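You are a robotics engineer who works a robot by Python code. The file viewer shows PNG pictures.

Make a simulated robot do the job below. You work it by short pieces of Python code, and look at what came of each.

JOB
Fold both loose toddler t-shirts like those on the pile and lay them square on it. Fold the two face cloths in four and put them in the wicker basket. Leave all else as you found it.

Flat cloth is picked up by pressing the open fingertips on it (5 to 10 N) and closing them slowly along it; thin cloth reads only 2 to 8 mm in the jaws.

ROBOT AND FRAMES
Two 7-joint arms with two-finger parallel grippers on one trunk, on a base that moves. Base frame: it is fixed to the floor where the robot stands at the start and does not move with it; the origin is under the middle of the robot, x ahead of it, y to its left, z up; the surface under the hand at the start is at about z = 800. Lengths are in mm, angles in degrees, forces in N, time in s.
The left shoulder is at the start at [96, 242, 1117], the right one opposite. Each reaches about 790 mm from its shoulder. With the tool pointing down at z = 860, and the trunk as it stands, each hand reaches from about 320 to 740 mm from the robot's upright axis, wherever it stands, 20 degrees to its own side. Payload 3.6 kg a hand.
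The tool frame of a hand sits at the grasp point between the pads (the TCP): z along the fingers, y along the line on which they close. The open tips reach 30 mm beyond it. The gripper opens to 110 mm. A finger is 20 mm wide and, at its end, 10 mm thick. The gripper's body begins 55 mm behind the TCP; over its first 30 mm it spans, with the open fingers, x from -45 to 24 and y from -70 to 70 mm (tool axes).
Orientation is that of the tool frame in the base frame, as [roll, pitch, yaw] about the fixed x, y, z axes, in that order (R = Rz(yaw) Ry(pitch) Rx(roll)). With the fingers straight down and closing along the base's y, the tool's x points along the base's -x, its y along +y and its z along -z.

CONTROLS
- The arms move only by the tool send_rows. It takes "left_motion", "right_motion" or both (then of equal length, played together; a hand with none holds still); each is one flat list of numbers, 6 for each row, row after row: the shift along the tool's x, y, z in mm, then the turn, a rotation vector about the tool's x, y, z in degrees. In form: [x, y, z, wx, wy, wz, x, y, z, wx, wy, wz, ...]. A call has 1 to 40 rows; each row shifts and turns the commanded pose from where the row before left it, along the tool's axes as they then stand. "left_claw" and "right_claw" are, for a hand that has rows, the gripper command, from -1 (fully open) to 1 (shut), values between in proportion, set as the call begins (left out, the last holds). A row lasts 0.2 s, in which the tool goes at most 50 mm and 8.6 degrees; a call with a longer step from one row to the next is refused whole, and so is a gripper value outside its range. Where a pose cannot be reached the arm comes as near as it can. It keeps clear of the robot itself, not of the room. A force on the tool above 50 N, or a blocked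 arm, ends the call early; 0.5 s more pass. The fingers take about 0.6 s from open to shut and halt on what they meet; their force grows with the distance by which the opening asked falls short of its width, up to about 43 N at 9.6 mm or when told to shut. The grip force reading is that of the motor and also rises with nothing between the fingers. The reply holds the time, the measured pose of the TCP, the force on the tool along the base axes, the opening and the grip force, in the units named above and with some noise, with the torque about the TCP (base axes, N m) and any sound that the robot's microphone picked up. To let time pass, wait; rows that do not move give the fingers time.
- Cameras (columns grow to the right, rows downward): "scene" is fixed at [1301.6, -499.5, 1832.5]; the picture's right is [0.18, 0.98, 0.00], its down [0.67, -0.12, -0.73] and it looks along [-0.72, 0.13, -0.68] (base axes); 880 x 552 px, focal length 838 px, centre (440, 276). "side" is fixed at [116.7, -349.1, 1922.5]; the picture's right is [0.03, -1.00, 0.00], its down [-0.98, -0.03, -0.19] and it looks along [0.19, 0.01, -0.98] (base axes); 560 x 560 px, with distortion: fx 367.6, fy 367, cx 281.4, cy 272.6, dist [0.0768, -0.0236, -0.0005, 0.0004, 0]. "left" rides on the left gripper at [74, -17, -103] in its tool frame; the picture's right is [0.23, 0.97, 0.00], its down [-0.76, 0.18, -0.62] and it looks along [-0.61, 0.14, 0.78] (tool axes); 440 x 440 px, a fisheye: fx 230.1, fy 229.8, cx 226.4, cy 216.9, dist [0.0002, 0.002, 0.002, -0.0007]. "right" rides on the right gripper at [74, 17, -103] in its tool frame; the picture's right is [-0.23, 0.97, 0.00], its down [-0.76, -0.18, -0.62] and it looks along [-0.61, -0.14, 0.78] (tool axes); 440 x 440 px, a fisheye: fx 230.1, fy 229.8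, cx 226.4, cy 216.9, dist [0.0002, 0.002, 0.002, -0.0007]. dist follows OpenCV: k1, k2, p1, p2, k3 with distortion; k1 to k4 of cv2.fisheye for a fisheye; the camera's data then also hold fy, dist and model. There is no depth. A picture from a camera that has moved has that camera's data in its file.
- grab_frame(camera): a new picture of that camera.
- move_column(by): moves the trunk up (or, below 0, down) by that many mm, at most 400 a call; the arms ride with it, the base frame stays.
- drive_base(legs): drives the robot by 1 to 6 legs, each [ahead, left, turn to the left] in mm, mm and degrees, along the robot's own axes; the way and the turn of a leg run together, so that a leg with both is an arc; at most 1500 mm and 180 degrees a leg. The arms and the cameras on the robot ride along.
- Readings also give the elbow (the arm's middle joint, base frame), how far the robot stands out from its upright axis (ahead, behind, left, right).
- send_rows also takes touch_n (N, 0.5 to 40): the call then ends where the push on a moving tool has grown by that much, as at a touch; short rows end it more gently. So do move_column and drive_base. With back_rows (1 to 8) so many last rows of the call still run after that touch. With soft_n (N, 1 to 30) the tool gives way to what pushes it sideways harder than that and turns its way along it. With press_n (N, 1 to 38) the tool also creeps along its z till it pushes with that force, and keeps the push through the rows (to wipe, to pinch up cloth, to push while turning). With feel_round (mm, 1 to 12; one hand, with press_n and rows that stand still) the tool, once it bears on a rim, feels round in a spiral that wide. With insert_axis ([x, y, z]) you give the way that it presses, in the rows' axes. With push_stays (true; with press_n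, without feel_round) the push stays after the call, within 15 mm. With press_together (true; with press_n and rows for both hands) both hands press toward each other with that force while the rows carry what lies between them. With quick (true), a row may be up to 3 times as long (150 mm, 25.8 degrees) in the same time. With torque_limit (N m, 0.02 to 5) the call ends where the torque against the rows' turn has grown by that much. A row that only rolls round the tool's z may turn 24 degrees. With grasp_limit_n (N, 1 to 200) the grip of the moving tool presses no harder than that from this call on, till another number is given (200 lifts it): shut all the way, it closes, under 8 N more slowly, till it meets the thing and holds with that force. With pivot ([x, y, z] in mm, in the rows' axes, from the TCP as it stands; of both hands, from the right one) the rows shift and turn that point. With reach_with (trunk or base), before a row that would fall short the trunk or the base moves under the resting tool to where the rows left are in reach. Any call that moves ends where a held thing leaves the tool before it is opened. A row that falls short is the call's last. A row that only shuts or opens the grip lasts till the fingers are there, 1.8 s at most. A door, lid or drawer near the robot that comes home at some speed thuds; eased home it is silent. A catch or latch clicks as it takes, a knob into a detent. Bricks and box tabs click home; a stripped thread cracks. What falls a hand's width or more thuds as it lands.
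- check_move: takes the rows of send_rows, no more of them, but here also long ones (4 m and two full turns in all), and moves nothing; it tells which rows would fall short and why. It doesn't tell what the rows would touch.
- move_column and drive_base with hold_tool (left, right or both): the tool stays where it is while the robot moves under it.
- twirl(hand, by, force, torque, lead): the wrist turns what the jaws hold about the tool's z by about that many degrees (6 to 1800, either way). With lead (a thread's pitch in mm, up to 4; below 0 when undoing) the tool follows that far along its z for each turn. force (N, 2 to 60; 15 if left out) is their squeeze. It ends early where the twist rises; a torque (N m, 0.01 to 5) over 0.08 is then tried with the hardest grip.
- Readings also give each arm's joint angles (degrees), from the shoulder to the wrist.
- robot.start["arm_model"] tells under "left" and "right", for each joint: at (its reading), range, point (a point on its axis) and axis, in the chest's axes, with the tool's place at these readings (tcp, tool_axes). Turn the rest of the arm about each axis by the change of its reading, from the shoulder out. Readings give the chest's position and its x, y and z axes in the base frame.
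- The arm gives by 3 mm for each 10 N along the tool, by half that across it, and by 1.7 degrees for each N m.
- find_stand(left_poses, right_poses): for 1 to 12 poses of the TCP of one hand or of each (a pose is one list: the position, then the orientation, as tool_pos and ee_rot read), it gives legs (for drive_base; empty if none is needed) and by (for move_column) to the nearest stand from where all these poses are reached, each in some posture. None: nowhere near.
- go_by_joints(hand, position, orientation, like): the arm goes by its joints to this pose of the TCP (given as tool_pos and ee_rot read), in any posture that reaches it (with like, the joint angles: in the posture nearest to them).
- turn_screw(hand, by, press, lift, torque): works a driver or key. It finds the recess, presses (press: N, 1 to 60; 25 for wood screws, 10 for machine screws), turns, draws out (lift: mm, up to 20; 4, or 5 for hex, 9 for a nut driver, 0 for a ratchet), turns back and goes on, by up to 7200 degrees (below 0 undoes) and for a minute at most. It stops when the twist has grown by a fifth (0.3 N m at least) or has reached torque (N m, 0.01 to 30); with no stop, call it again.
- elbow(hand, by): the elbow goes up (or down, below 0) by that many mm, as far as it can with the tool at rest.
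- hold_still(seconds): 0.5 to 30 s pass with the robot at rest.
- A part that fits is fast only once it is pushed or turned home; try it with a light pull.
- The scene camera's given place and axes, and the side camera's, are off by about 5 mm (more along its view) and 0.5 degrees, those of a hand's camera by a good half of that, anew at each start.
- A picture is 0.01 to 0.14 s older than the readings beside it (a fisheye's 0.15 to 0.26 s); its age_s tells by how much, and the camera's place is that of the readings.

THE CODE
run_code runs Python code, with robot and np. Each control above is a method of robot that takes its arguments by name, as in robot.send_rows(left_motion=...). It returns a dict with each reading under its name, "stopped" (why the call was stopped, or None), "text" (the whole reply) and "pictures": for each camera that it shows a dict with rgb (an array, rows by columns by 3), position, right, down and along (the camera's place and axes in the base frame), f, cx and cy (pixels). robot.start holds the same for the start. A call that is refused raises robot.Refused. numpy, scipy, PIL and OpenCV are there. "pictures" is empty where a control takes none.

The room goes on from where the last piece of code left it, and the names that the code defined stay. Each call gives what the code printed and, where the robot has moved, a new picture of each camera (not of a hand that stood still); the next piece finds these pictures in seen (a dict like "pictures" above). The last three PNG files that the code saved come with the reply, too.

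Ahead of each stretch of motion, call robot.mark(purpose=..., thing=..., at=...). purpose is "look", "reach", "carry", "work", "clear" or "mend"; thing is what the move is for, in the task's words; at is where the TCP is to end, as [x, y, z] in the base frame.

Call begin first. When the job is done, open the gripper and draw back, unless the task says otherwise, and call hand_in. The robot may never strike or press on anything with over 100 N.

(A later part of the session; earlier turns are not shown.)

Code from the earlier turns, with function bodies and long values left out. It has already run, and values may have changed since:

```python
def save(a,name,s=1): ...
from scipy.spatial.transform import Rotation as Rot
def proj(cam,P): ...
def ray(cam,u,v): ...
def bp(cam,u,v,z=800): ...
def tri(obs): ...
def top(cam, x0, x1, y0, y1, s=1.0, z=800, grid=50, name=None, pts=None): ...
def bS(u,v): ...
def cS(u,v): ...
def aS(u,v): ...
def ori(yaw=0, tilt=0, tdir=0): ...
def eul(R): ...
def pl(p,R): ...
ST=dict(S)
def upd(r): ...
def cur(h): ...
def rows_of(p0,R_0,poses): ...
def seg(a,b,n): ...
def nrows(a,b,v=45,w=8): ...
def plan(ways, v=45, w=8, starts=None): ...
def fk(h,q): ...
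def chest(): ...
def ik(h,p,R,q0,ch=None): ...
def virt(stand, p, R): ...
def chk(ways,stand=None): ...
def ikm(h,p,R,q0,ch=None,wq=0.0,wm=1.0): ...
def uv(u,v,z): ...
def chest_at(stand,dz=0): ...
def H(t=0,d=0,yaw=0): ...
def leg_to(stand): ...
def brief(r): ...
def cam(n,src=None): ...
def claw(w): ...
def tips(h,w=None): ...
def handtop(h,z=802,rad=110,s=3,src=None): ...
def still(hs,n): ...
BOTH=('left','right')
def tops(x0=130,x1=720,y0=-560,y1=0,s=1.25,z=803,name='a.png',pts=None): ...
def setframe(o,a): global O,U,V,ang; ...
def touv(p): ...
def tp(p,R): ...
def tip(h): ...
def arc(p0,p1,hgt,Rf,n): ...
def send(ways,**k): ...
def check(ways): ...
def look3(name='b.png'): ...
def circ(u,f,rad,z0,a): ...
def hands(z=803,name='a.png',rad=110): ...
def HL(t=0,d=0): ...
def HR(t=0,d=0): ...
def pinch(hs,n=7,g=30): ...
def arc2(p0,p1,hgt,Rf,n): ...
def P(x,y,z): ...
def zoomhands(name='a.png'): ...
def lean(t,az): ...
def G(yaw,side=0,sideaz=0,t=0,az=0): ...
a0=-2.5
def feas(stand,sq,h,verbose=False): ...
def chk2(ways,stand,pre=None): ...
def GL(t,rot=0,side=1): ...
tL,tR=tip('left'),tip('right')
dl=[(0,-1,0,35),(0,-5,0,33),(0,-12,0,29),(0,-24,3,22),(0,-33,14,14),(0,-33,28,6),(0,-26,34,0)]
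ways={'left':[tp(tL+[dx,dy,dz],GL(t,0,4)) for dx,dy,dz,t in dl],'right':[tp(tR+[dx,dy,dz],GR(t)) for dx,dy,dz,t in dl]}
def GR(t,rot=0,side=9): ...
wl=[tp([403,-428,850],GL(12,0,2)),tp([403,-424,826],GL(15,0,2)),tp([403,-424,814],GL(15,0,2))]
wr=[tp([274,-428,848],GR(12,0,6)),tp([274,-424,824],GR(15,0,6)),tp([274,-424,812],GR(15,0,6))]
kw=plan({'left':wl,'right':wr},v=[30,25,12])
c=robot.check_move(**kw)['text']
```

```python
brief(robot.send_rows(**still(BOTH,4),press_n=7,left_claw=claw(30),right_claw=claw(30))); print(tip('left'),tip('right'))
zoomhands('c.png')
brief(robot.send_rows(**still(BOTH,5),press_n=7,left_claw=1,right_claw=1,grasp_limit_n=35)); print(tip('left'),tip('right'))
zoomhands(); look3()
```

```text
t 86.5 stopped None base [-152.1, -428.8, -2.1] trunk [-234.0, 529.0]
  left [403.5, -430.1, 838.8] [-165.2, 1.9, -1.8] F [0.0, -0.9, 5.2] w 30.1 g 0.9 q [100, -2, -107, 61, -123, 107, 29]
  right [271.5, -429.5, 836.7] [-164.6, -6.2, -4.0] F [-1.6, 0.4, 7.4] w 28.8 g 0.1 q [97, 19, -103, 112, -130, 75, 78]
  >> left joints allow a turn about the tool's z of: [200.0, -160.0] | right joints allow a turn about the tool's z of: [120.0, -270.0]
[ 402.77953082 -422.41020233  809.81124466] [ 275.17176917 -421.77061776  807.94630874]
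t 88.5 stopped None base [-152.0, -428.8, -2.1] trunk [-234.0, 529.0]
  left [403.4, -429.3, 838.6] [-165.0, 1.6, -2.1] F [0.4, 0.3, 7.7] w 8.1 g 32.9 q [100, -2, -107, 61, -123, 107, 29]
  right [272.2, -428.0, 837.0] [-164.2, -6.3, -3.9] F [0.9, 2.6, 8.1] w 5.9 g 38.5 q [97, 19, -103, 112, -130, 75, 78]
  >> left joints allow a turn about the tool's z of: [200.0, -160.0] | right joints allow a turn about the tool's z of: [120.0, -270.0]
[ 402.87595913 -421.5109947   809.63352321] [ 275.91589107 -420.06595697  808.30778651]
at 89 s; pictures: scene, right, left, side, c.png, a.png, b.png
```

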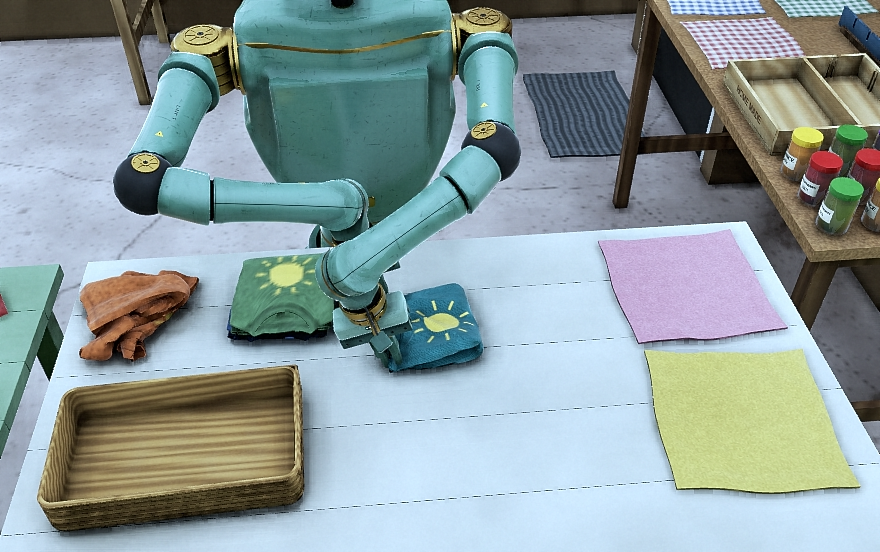

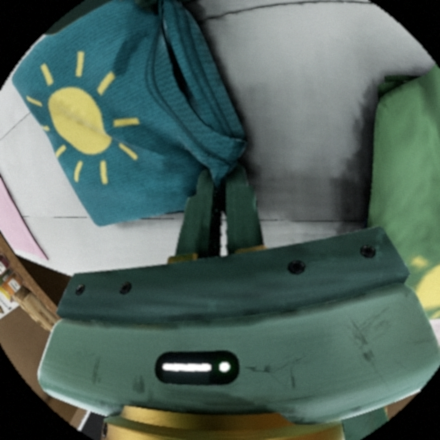

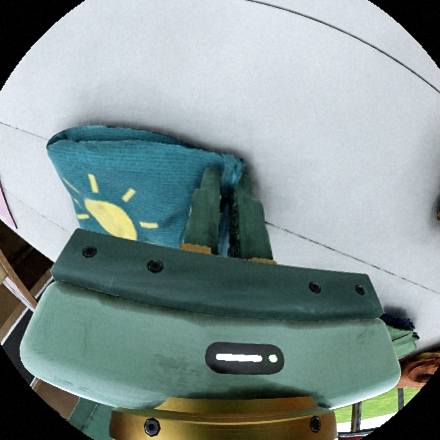

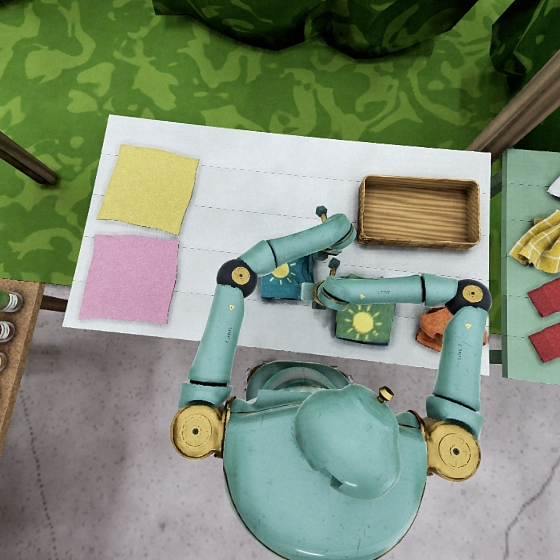

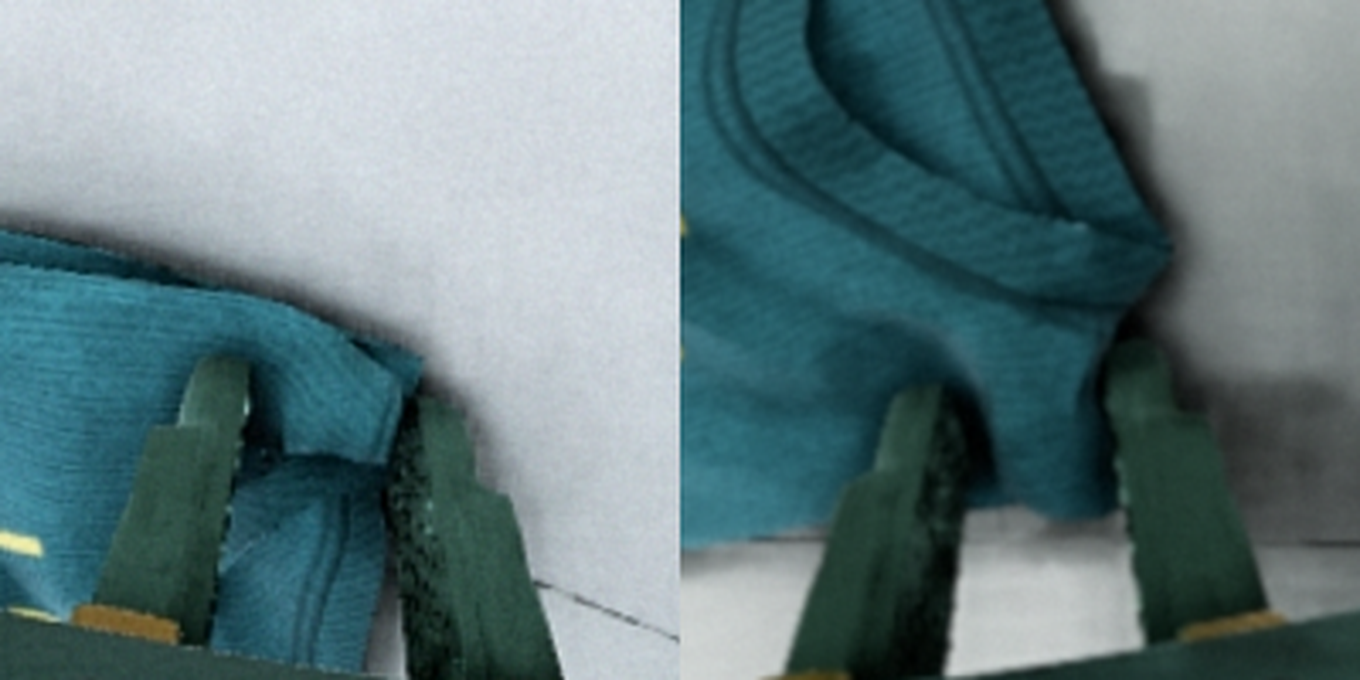

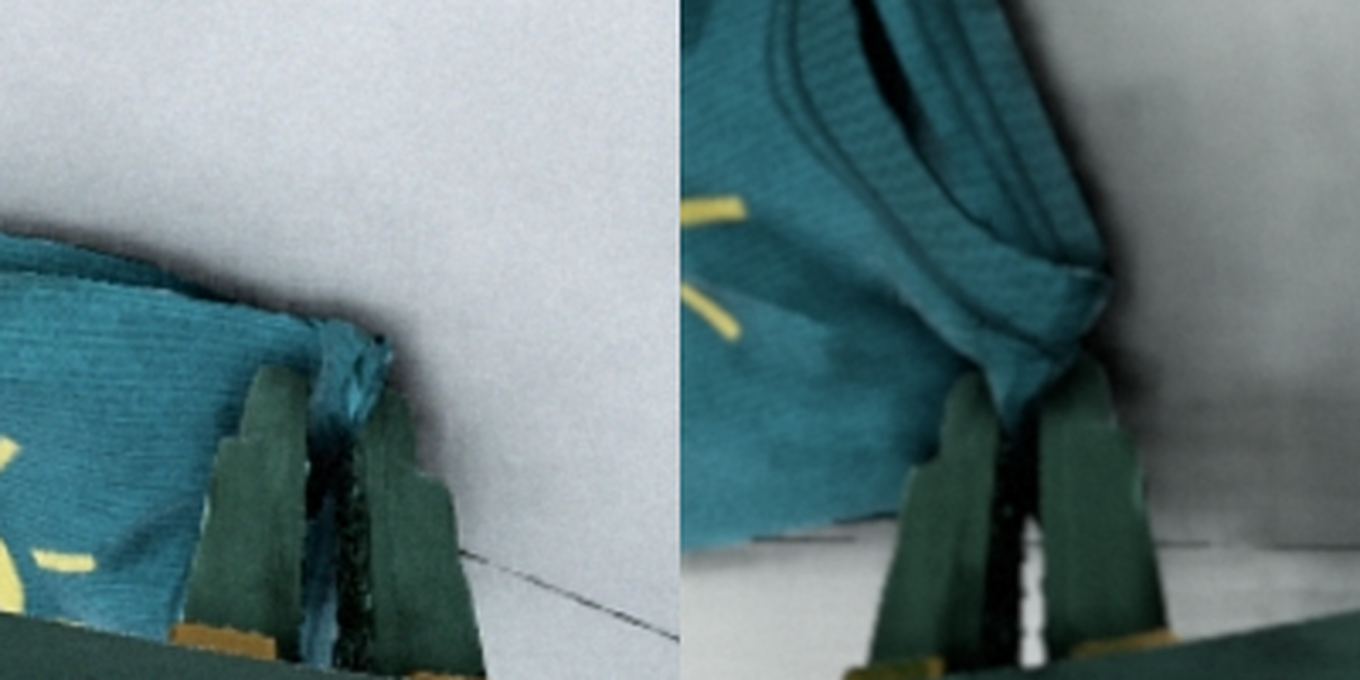

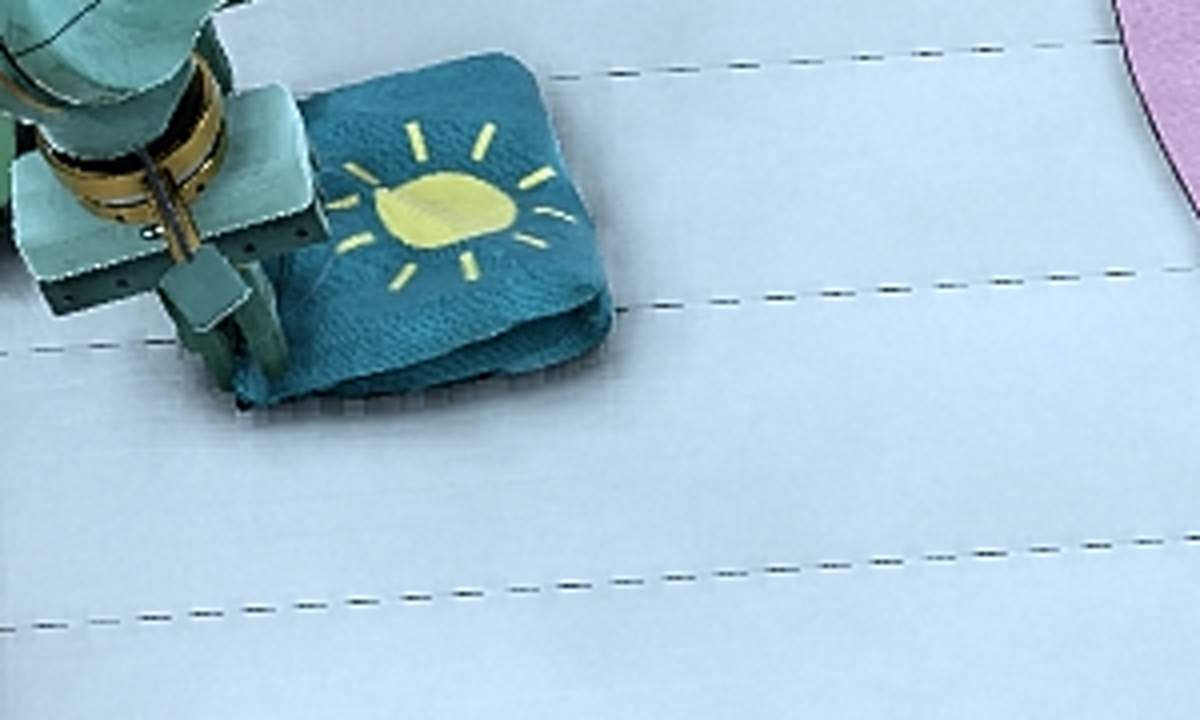

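```python
robot.mark(purpose='carry',thing='folded blue t-shirt',at=[296,-597,885])
tL,tR=tip('left'),tip('right')
dl=[(0,2,15),(0,6,35),(0,12,60),(0,20,85)]
ways={'left':[tp(tL+d,GL(14,0,2)) for d in dl],'right':[tp(tR+d,GR(14,0,6)) for d in dl]}
c=check(ways);print(c)
if c.startswith('every'): send(ways); look3(); zoomhands()
```

```text
every row is in reach
t 90.4 stopped None base [-152.1, -428.8, -2.1] trunk [-234.0, 529.0]
  left [404.0, -409.0, 921.3] [-166.2, 2.2, -2.1] F [-0.6, -0.2, -0.7] w 7.4 g 34.9 q [110, 4, -105, 69, -119, 113, 26]
  right [272.4, -407.4, 919.2] [-166.3, -5.5, -4.1] F [0.3, 0.6, 0.5] w 5.9 g 38.0 q [106, 15, -96, 111, -120, 84, 74]
  >> left joints allow a turn about the tool's z of: [200.0, -160.0] | right joints allow a turn about the tool's z of: [130.0, -250.0]
at 91 s; pictures: scene, right, left, side, b.png, a.png
```

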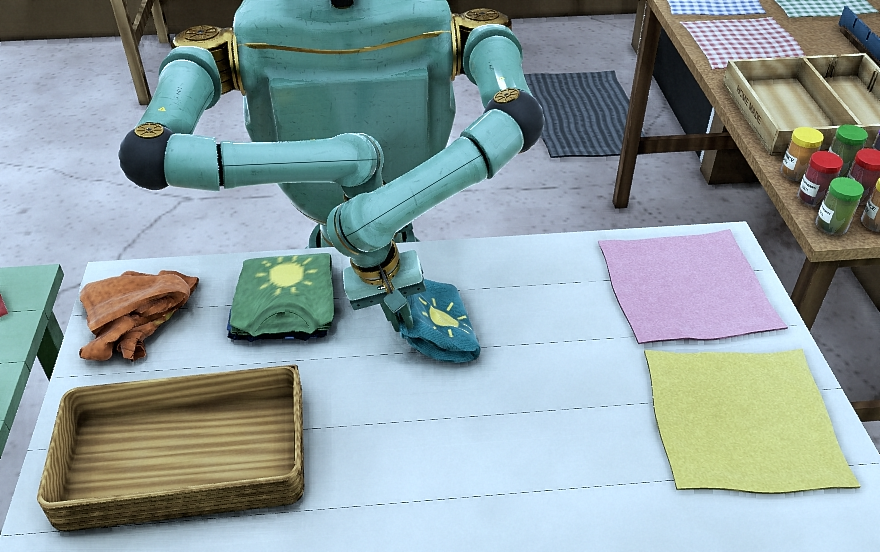

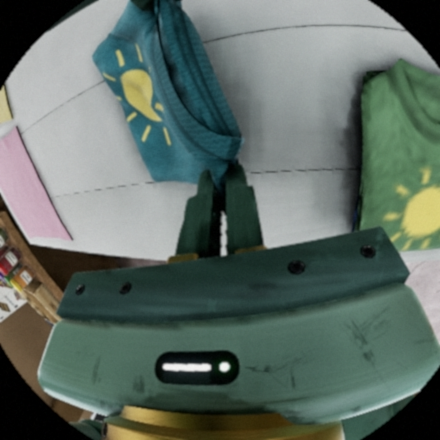

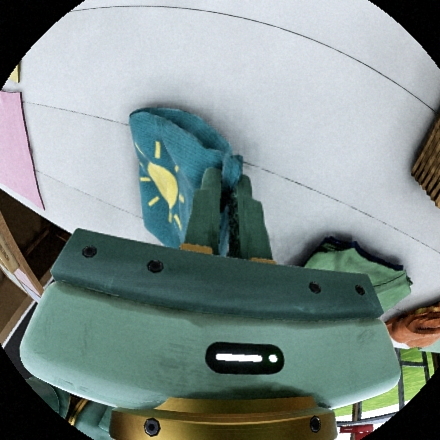

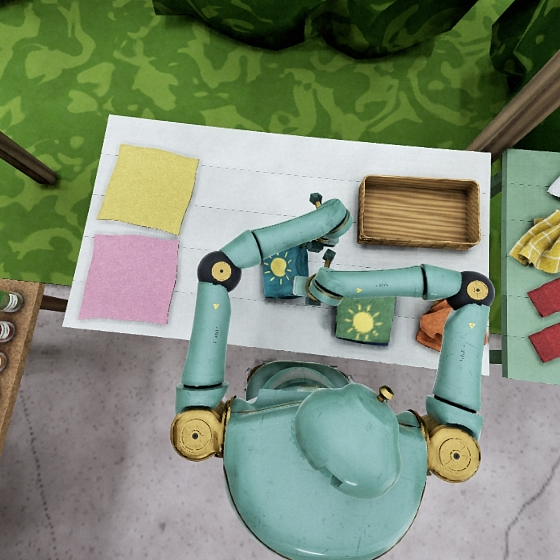

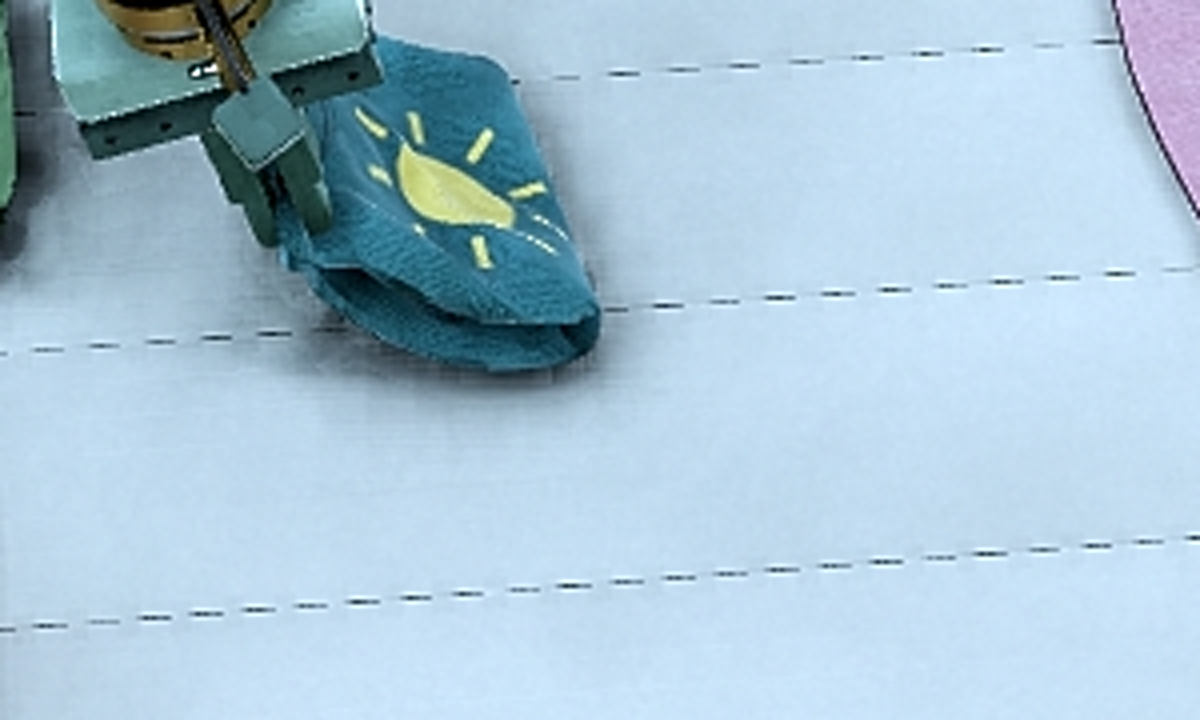

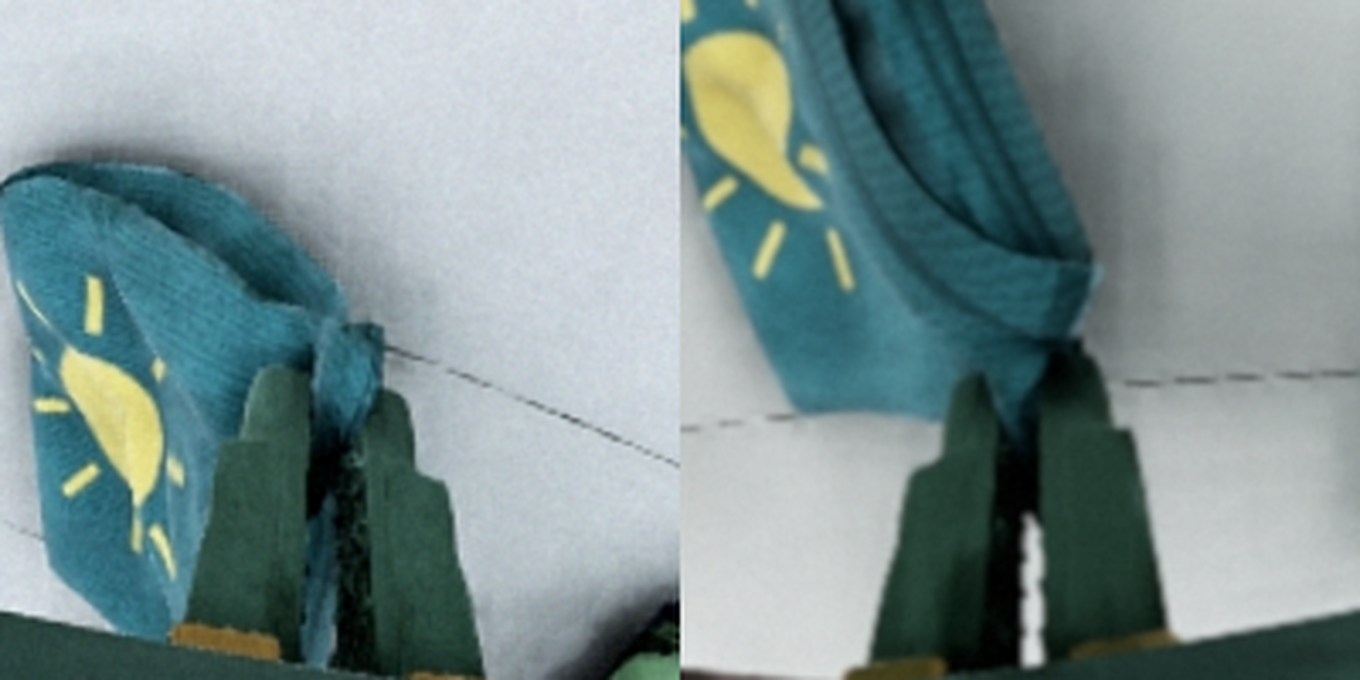

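```python
tL,tR=tip('left'),tip('right'); mid=(tL+tR)/2; half=(tL-tR)/2; half[2]=0
def pair(m,rot,t,dzr=-2):
    hv=Rot.from_euler('z',rot,degrees=True).apply(half); m=np.array(m,float)
    return tp(m+hv,GL(t,rot,2)),tp(m-hv+[0,0,dzr],GR(t,rot,6))
def pairs(lst):
    pp=[pair(*a) for a in lst]; return {'left':[a for a,b in pp],'right':[b for a,b in pp]}
lst=[(mid+[0,6,35],0,14),(mid+[-3,8,70],5,14),(mid+[-10,4,100],12,14)]
m0=lst[-1][0]; m1=P(200,-440,1020)
for k in range(1,11):
    s=k/10; lst.append((m0+(m1-m0)*[s,s,min(1,2.5*s)],12+(84.7-12)*s,14))
ways=pairs(lst); c=check(ways);print(c)
SP=(-180,-560,-2.1)
lay=pairs([([200,-440-131,1020],84.7,14),([150,-582,1000],84.7,14),([220,-589,930],84.7,24),([282,-596,862],84.7,38)])
print(chk2(lay,SP,pre=ways))
```

```text
every row is in reach
every row is in reach
at 91 s; pictures: scene, side
```

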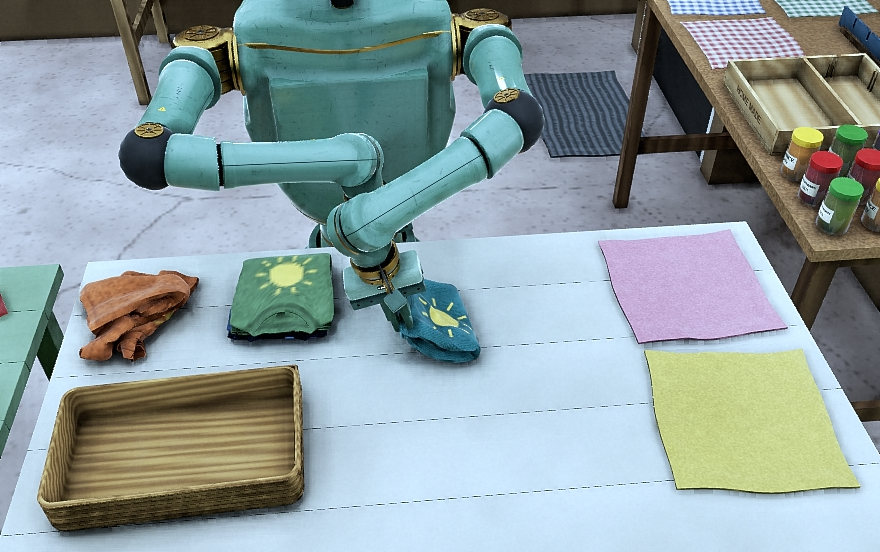

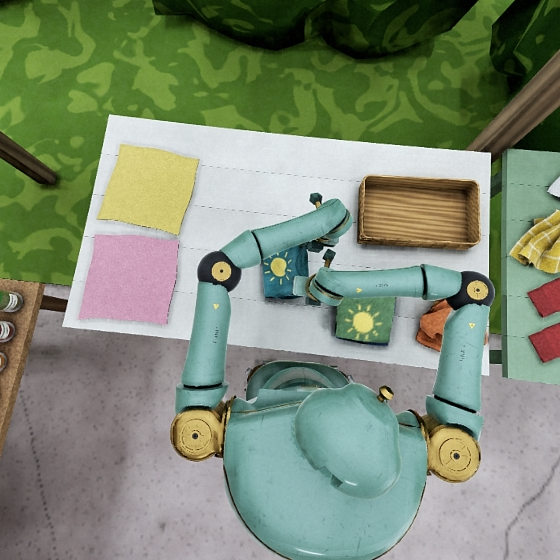

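```python
send(ways)
if ST['left_width']>3 and ST['right_width']>3:
    brief(robot.drive_base(legs=[leg_to((-180,-570,-2.1))]))
print(tip('left'),tip('right'))
def crop(n,x0,x1,y0,y1,s,name): save(cam(n)['rgb'][y0:y1,x0:x1],name,s)
crop('scene',160,420,130,370,4,'a.png'); zoomhands('b.png')
```

```text
t 93.8 stopped None base [-152.1, -428.8, -2.1] trunk [-234.0, 529.0]
  left [214.5, -377.6, 1048.8] [-166.0, 1.7, 82.8] F [-0.1, -0.8, -1.1] w 6.2 g 37.7 q [107, 24, -72, 114, -112, 132, 132]
  right [200.2, -507.7, 1046.8] [-165.9, -5.9, 80.5] F [-0.4, 0.8, -0.6] w 5.6 g 37.6 q [121, 31, -87, 119, -89, 104, -27]
  >> left joints allow a turn about the tool's z of: [300.0, -60.0] | right joints allow a turn about the tool's z of: [200.0, -140.0]
t 95.9 stopped None base [-182.5, -565.8, -2.2] trunk [-232.0, 531.0]
  left [187.0, -518.0, 1049.1] [-165.9, 1.8, 83.1] F [0.2, -0.1, -0.8] w 6.2 g 36.8 q [107, 24, -72, 113, -112, 132, 132]
  right [173.0, -647.7, 1046.3] [-165.8, -5.7, 80.8] F [-0.5, 0.4, 0.1] w 5.6 g 38.3 q [121, 31, -87, 118, -90, 104, -28]
[ 179.63468529 -518.02929906 1020.01819674] [ 166.19727064 -643.6720044  1017.36044014]
at 96 s; pictures: scene, right, left, side, a.png, b.png
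```

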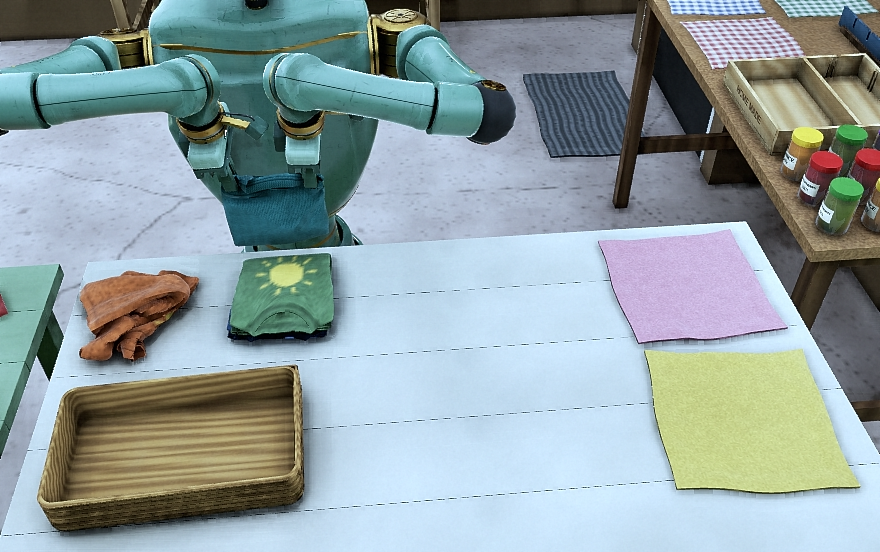

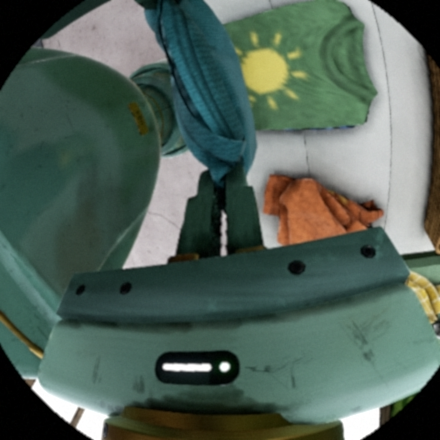

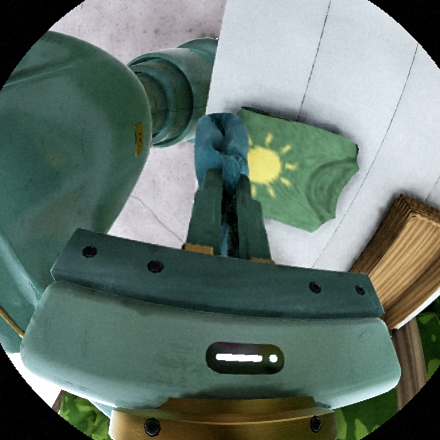

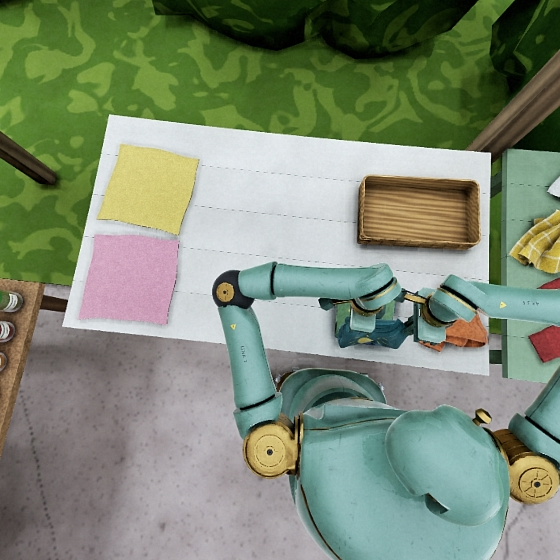

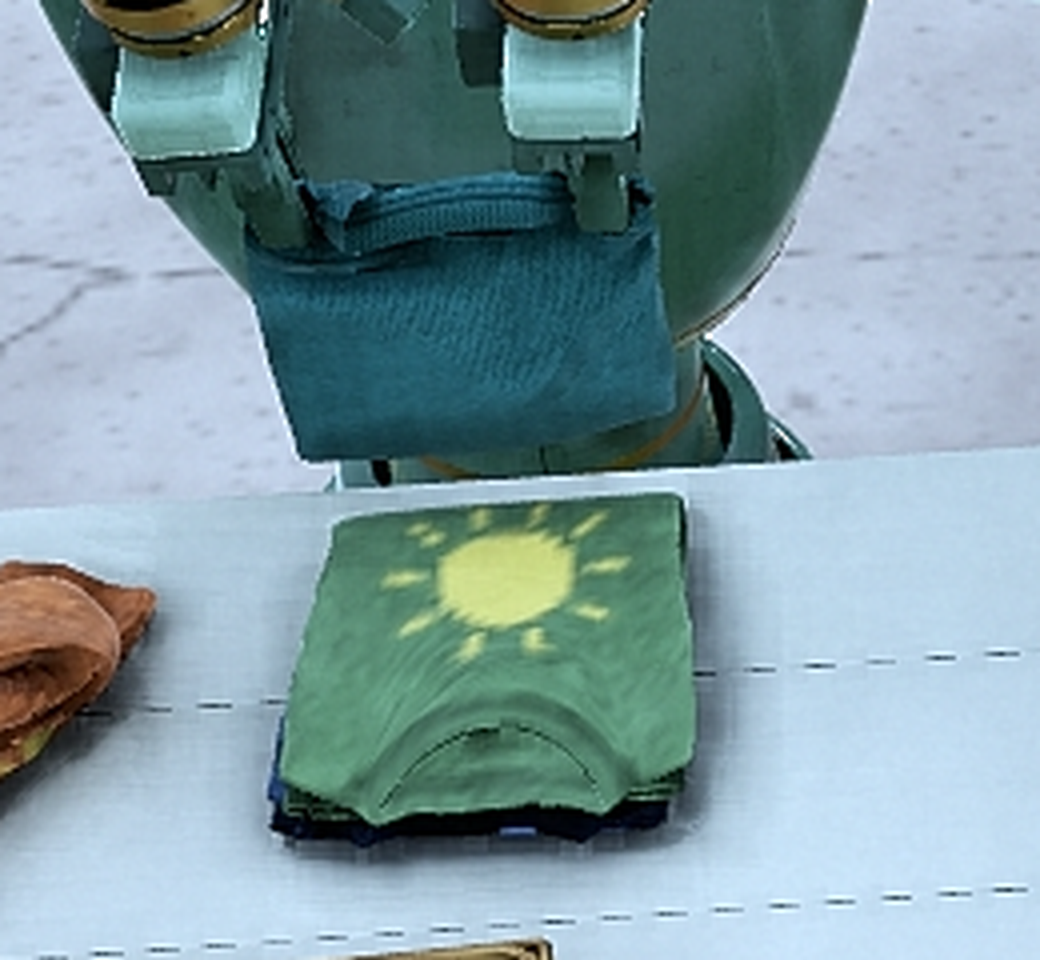

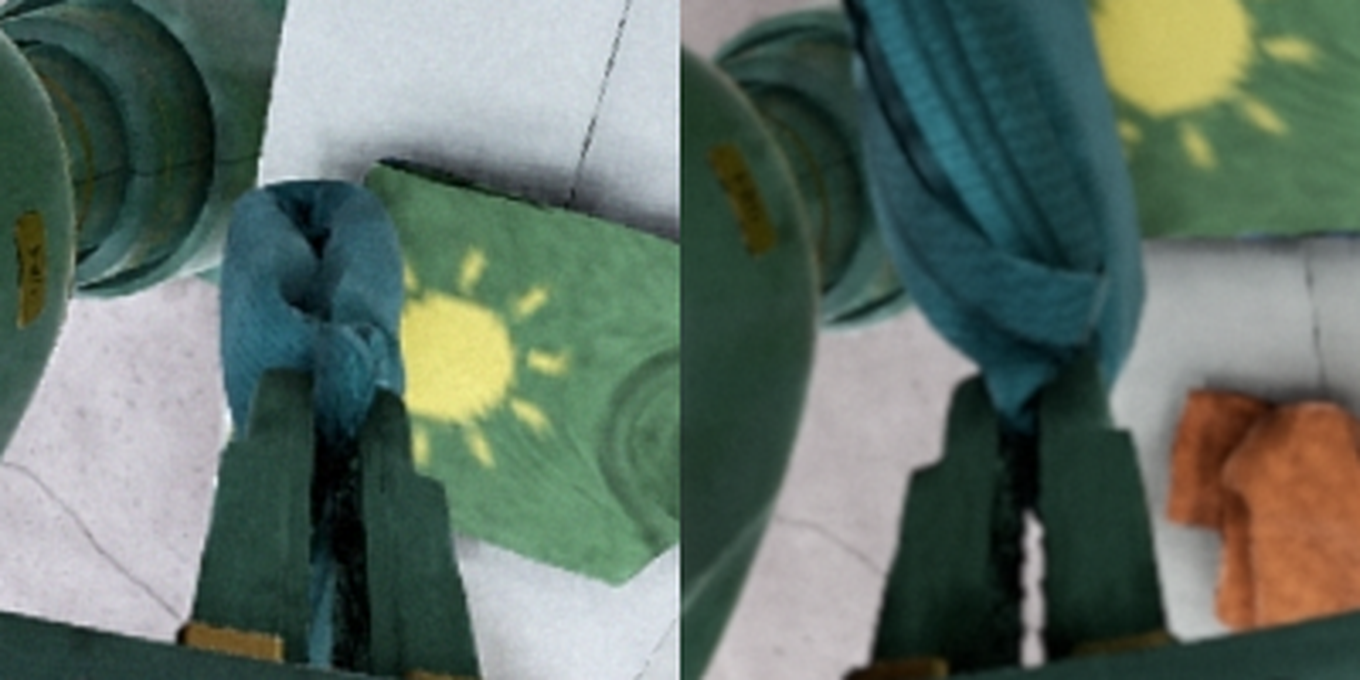

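```python
sc=cam('scene');cl=cam('left');cr=cam('right')
print(tri([(sc,327.5,232),(cl,222.6,113)]))
for z in (860,870,880): print(z,bp(sc,327.5,232,z),bp(sc,235,244,z))
a=top(cl,80,380,-720,-450,2.4,z=836); b=top(cr,80,380,-720,-450,2.4,z=836); save(np.hstack([a,b]),'a.png')
```

```text
(array([ 136.3769003 , -505.20029807,  873.21367774]), [2.1, 2.1])
860 [ 121.46073954 -503.1584474   860.        ] [ 125.96858212 -667.91549066  860.        ]
870 [ 133.6472615  -503.20309062  870.        ] [ 138.10875094 -666.26597405  870.        ]
880 [ 145.83378346 -503.24773383  880.        ] [ 150.24891976 -664.61645743  880.        ]
at 98 s; pictures: a.png
```

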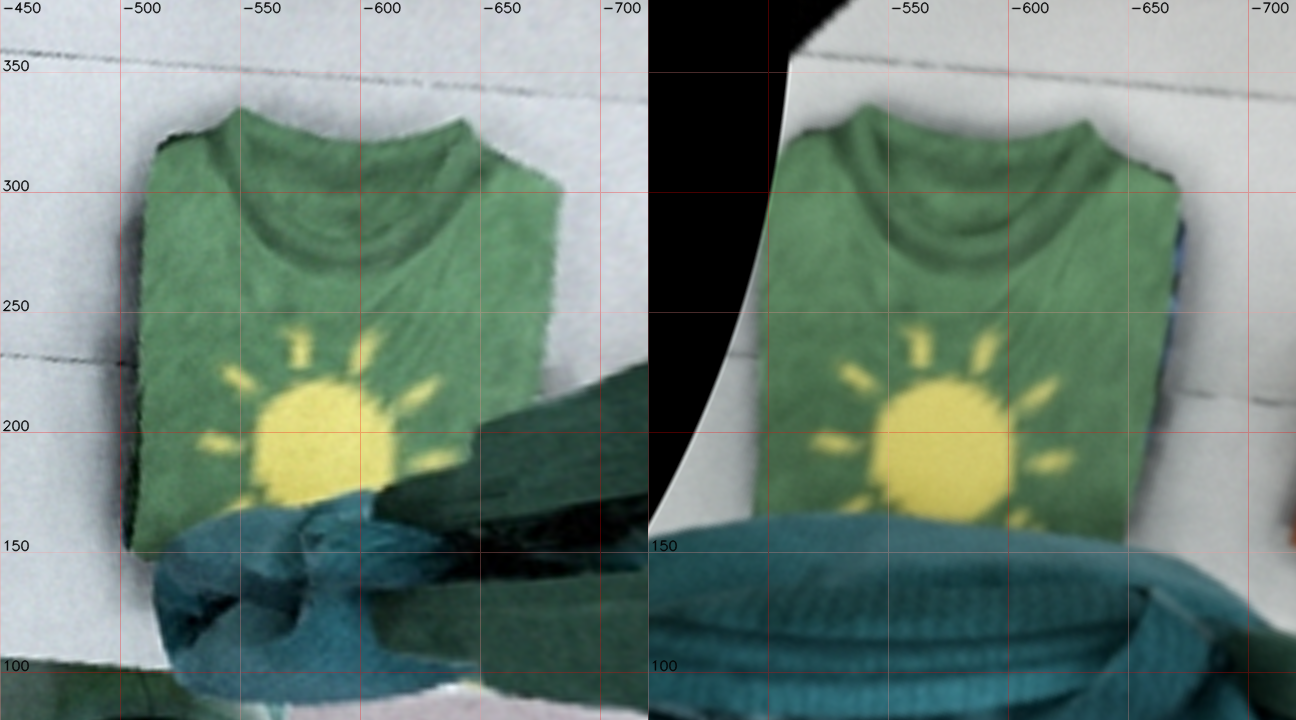

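```python
tL,tR=tip('left'),tip('right'); mid=(tL+tR)/2
def yl(x): return -577-(x-173)*0.105
lst=[([177,yl(177),1003],84.7,14),([182,yl(182),987],84.7,15)]
for a,t in zip((68,57,46,35,24,14,6),(18,22,26,30,33,36,38)):
    x=150+137*np.cos(np.radians(a)); z=848+137*np.sin(np.radians(a)); lst.append(([x,yl(x),z],84.7,t))
ways=pairs(lst); c=check(ways);print(c)
if c.startswith('every'):
    send(ways); print(tip('left'),tip('right')); crop('scene',160,420,180,370,4,'b.png'); zoomhands('c.png'); tops(80,380,-740,-440,2.2,z=850)
```

```text
every row is in reach
t 100.6 stopped None base [-182.5, -565.8, -2.2] trunk [-232.0, 531.0]
  left [311.7, -526.8, 885.7] [-142.0, 1.6, 83.3] F [-0.4, -0.8, 0.1] w 6.2 g 36.4 q [98, 9, -98, 60, -110, 133, 89]
  right [297.6, -657.0, 884.1] [-141.9, -4.7, 78.7] F [-1.1, 0.3, 0.4] w 5.6 g 37.8 q [101, 17, -104, 71, -88, 112, -70]
  >> left joints allow a turn about the tool's z of: [260.0, -100.0] | right joints allow a turn about the tool's z of: [240.0, -100.0]
[ 293.27928116 -525.30067831  862.0688944 ] [ 279.82680716 -651.47591669  860.57133408]
at 101 s; pictures: scene, right, left, side, b.png, c.png, a.png
```

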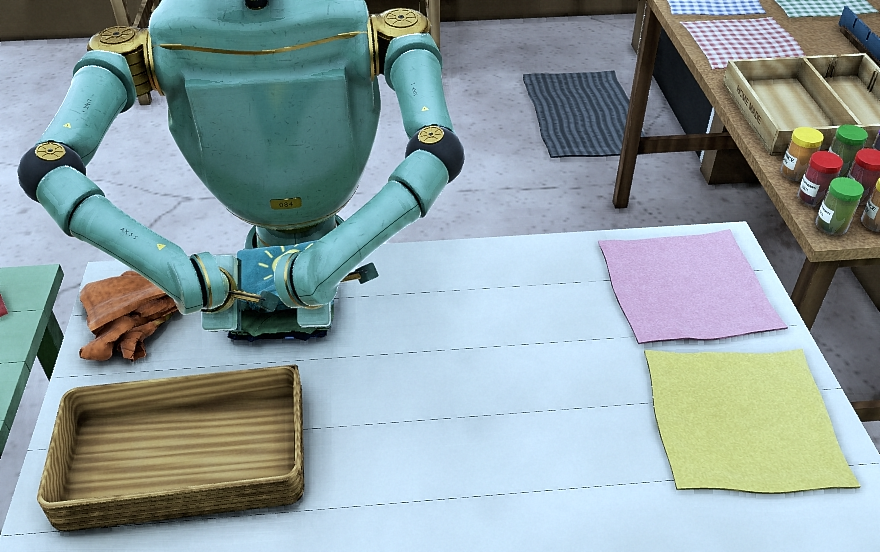

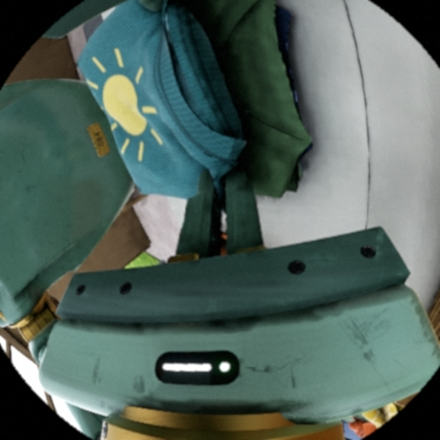

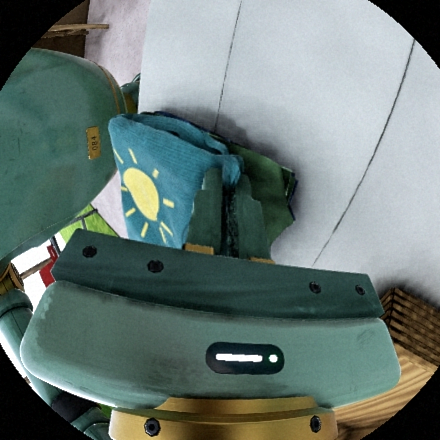

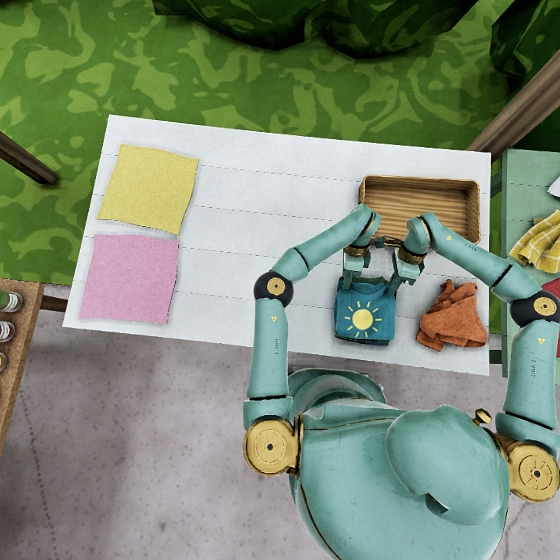

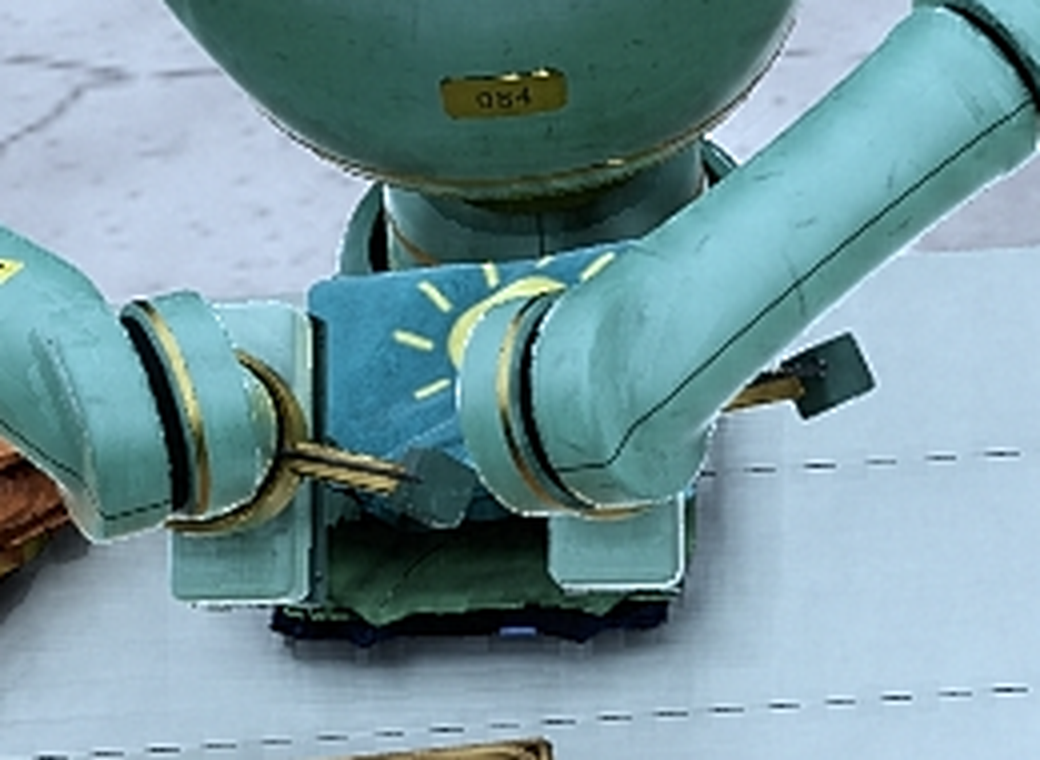

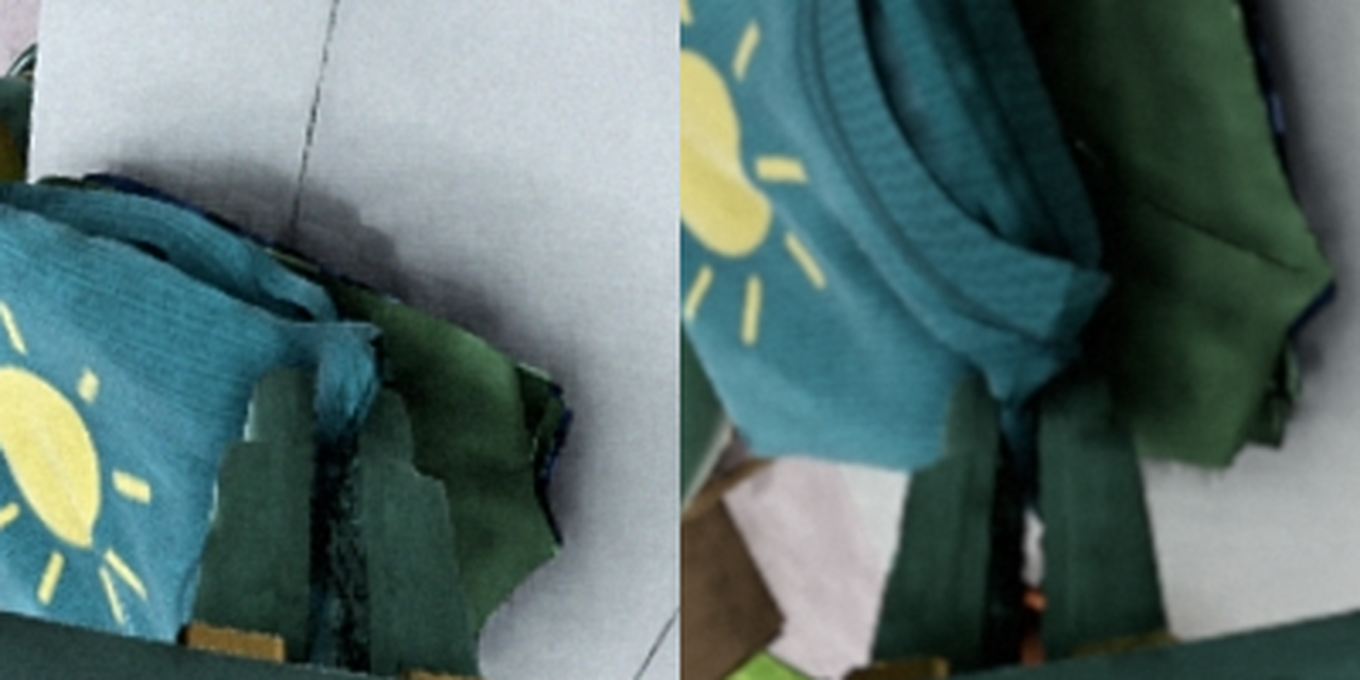

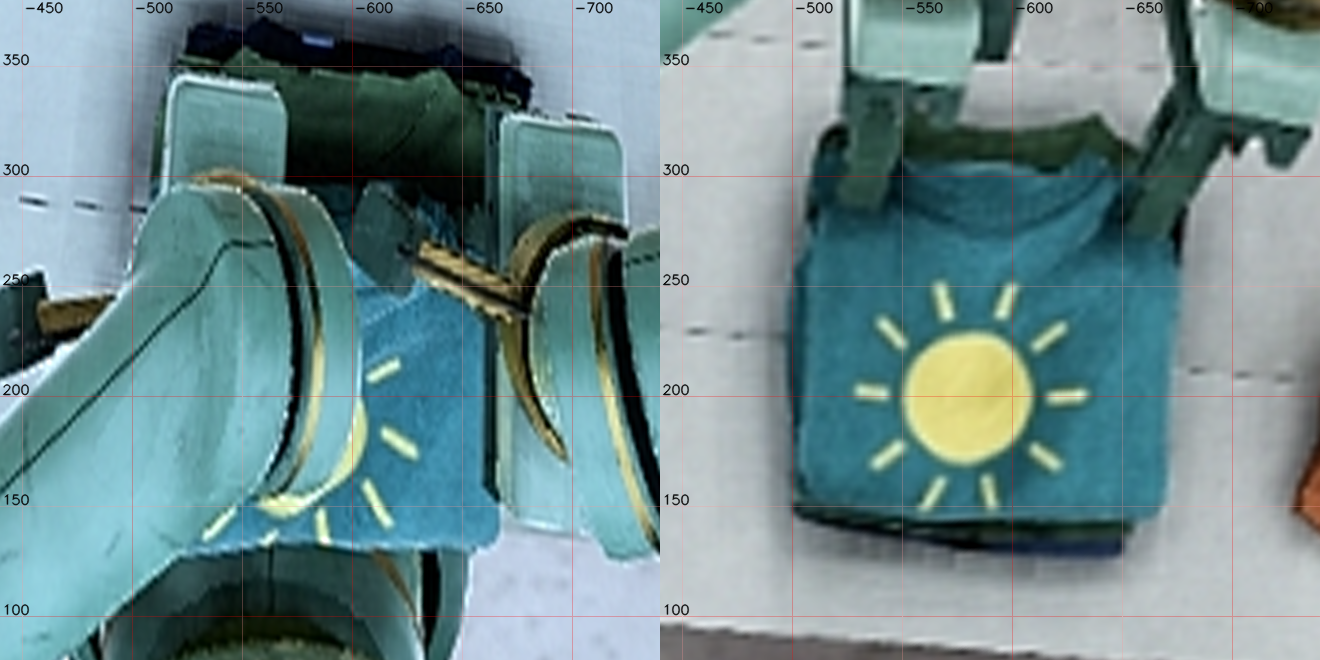

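```python
tL,tR=tip('left'),tip('right'); mid=(tL+tR)/2
robot.mark(purpose='clear',thing='folded blue t-shirt',at=[345,-595,950])
lst=[(mid+[dx,-0.1*dx,dz],84.7,t) for dx,dz,t in[(1,0,38),(4,0,38),(12,1,37),(26,3,35),(42,12,30),(50,35,22),(50,60,14)]]
ways=pairs(lst); c=check(ways);print(c)
if c.startswith('every'):
    send(ways,left_claw=claw(32),right_claw=claw(32)); tops(80,380,-740,-440,2.2,z=855); 
    a=top(cam('left'),80,380,-720,-450,2.4,z=855); b=top(cam('right'),80,380,-720,-450,2.4,z=855); save(np.hstack([a,b]),'b.png')
```

```text
every row is in reach
t 103.3 stopped None base [-182.6, -565.8, -2.2] trunk [-232.0, 531.0]
  left [350.2, -529.6, 951.5] [-166.4, 1.9, 82.7] F [0.0, -0.2, -0.5] w 32.2 g 0.1 q [105, 16, -90, 76, -117, 120, 105]
  right [336.4, -661.6, 948.8] [-166.0, -6.2, 80.4] F [-0.3, -0.1, 0.2] w 31.6 g 0.1 q [112, 22, -101, 83, -96, 101, -56]
  >> left joints allow a turn about the tool's z of: [280.0, -90.0] | right joints allow a turn about the tool's z of: [230.0, -110.0]
at 103 s; pictures: scene, right, left, side, a.png, b.png
```

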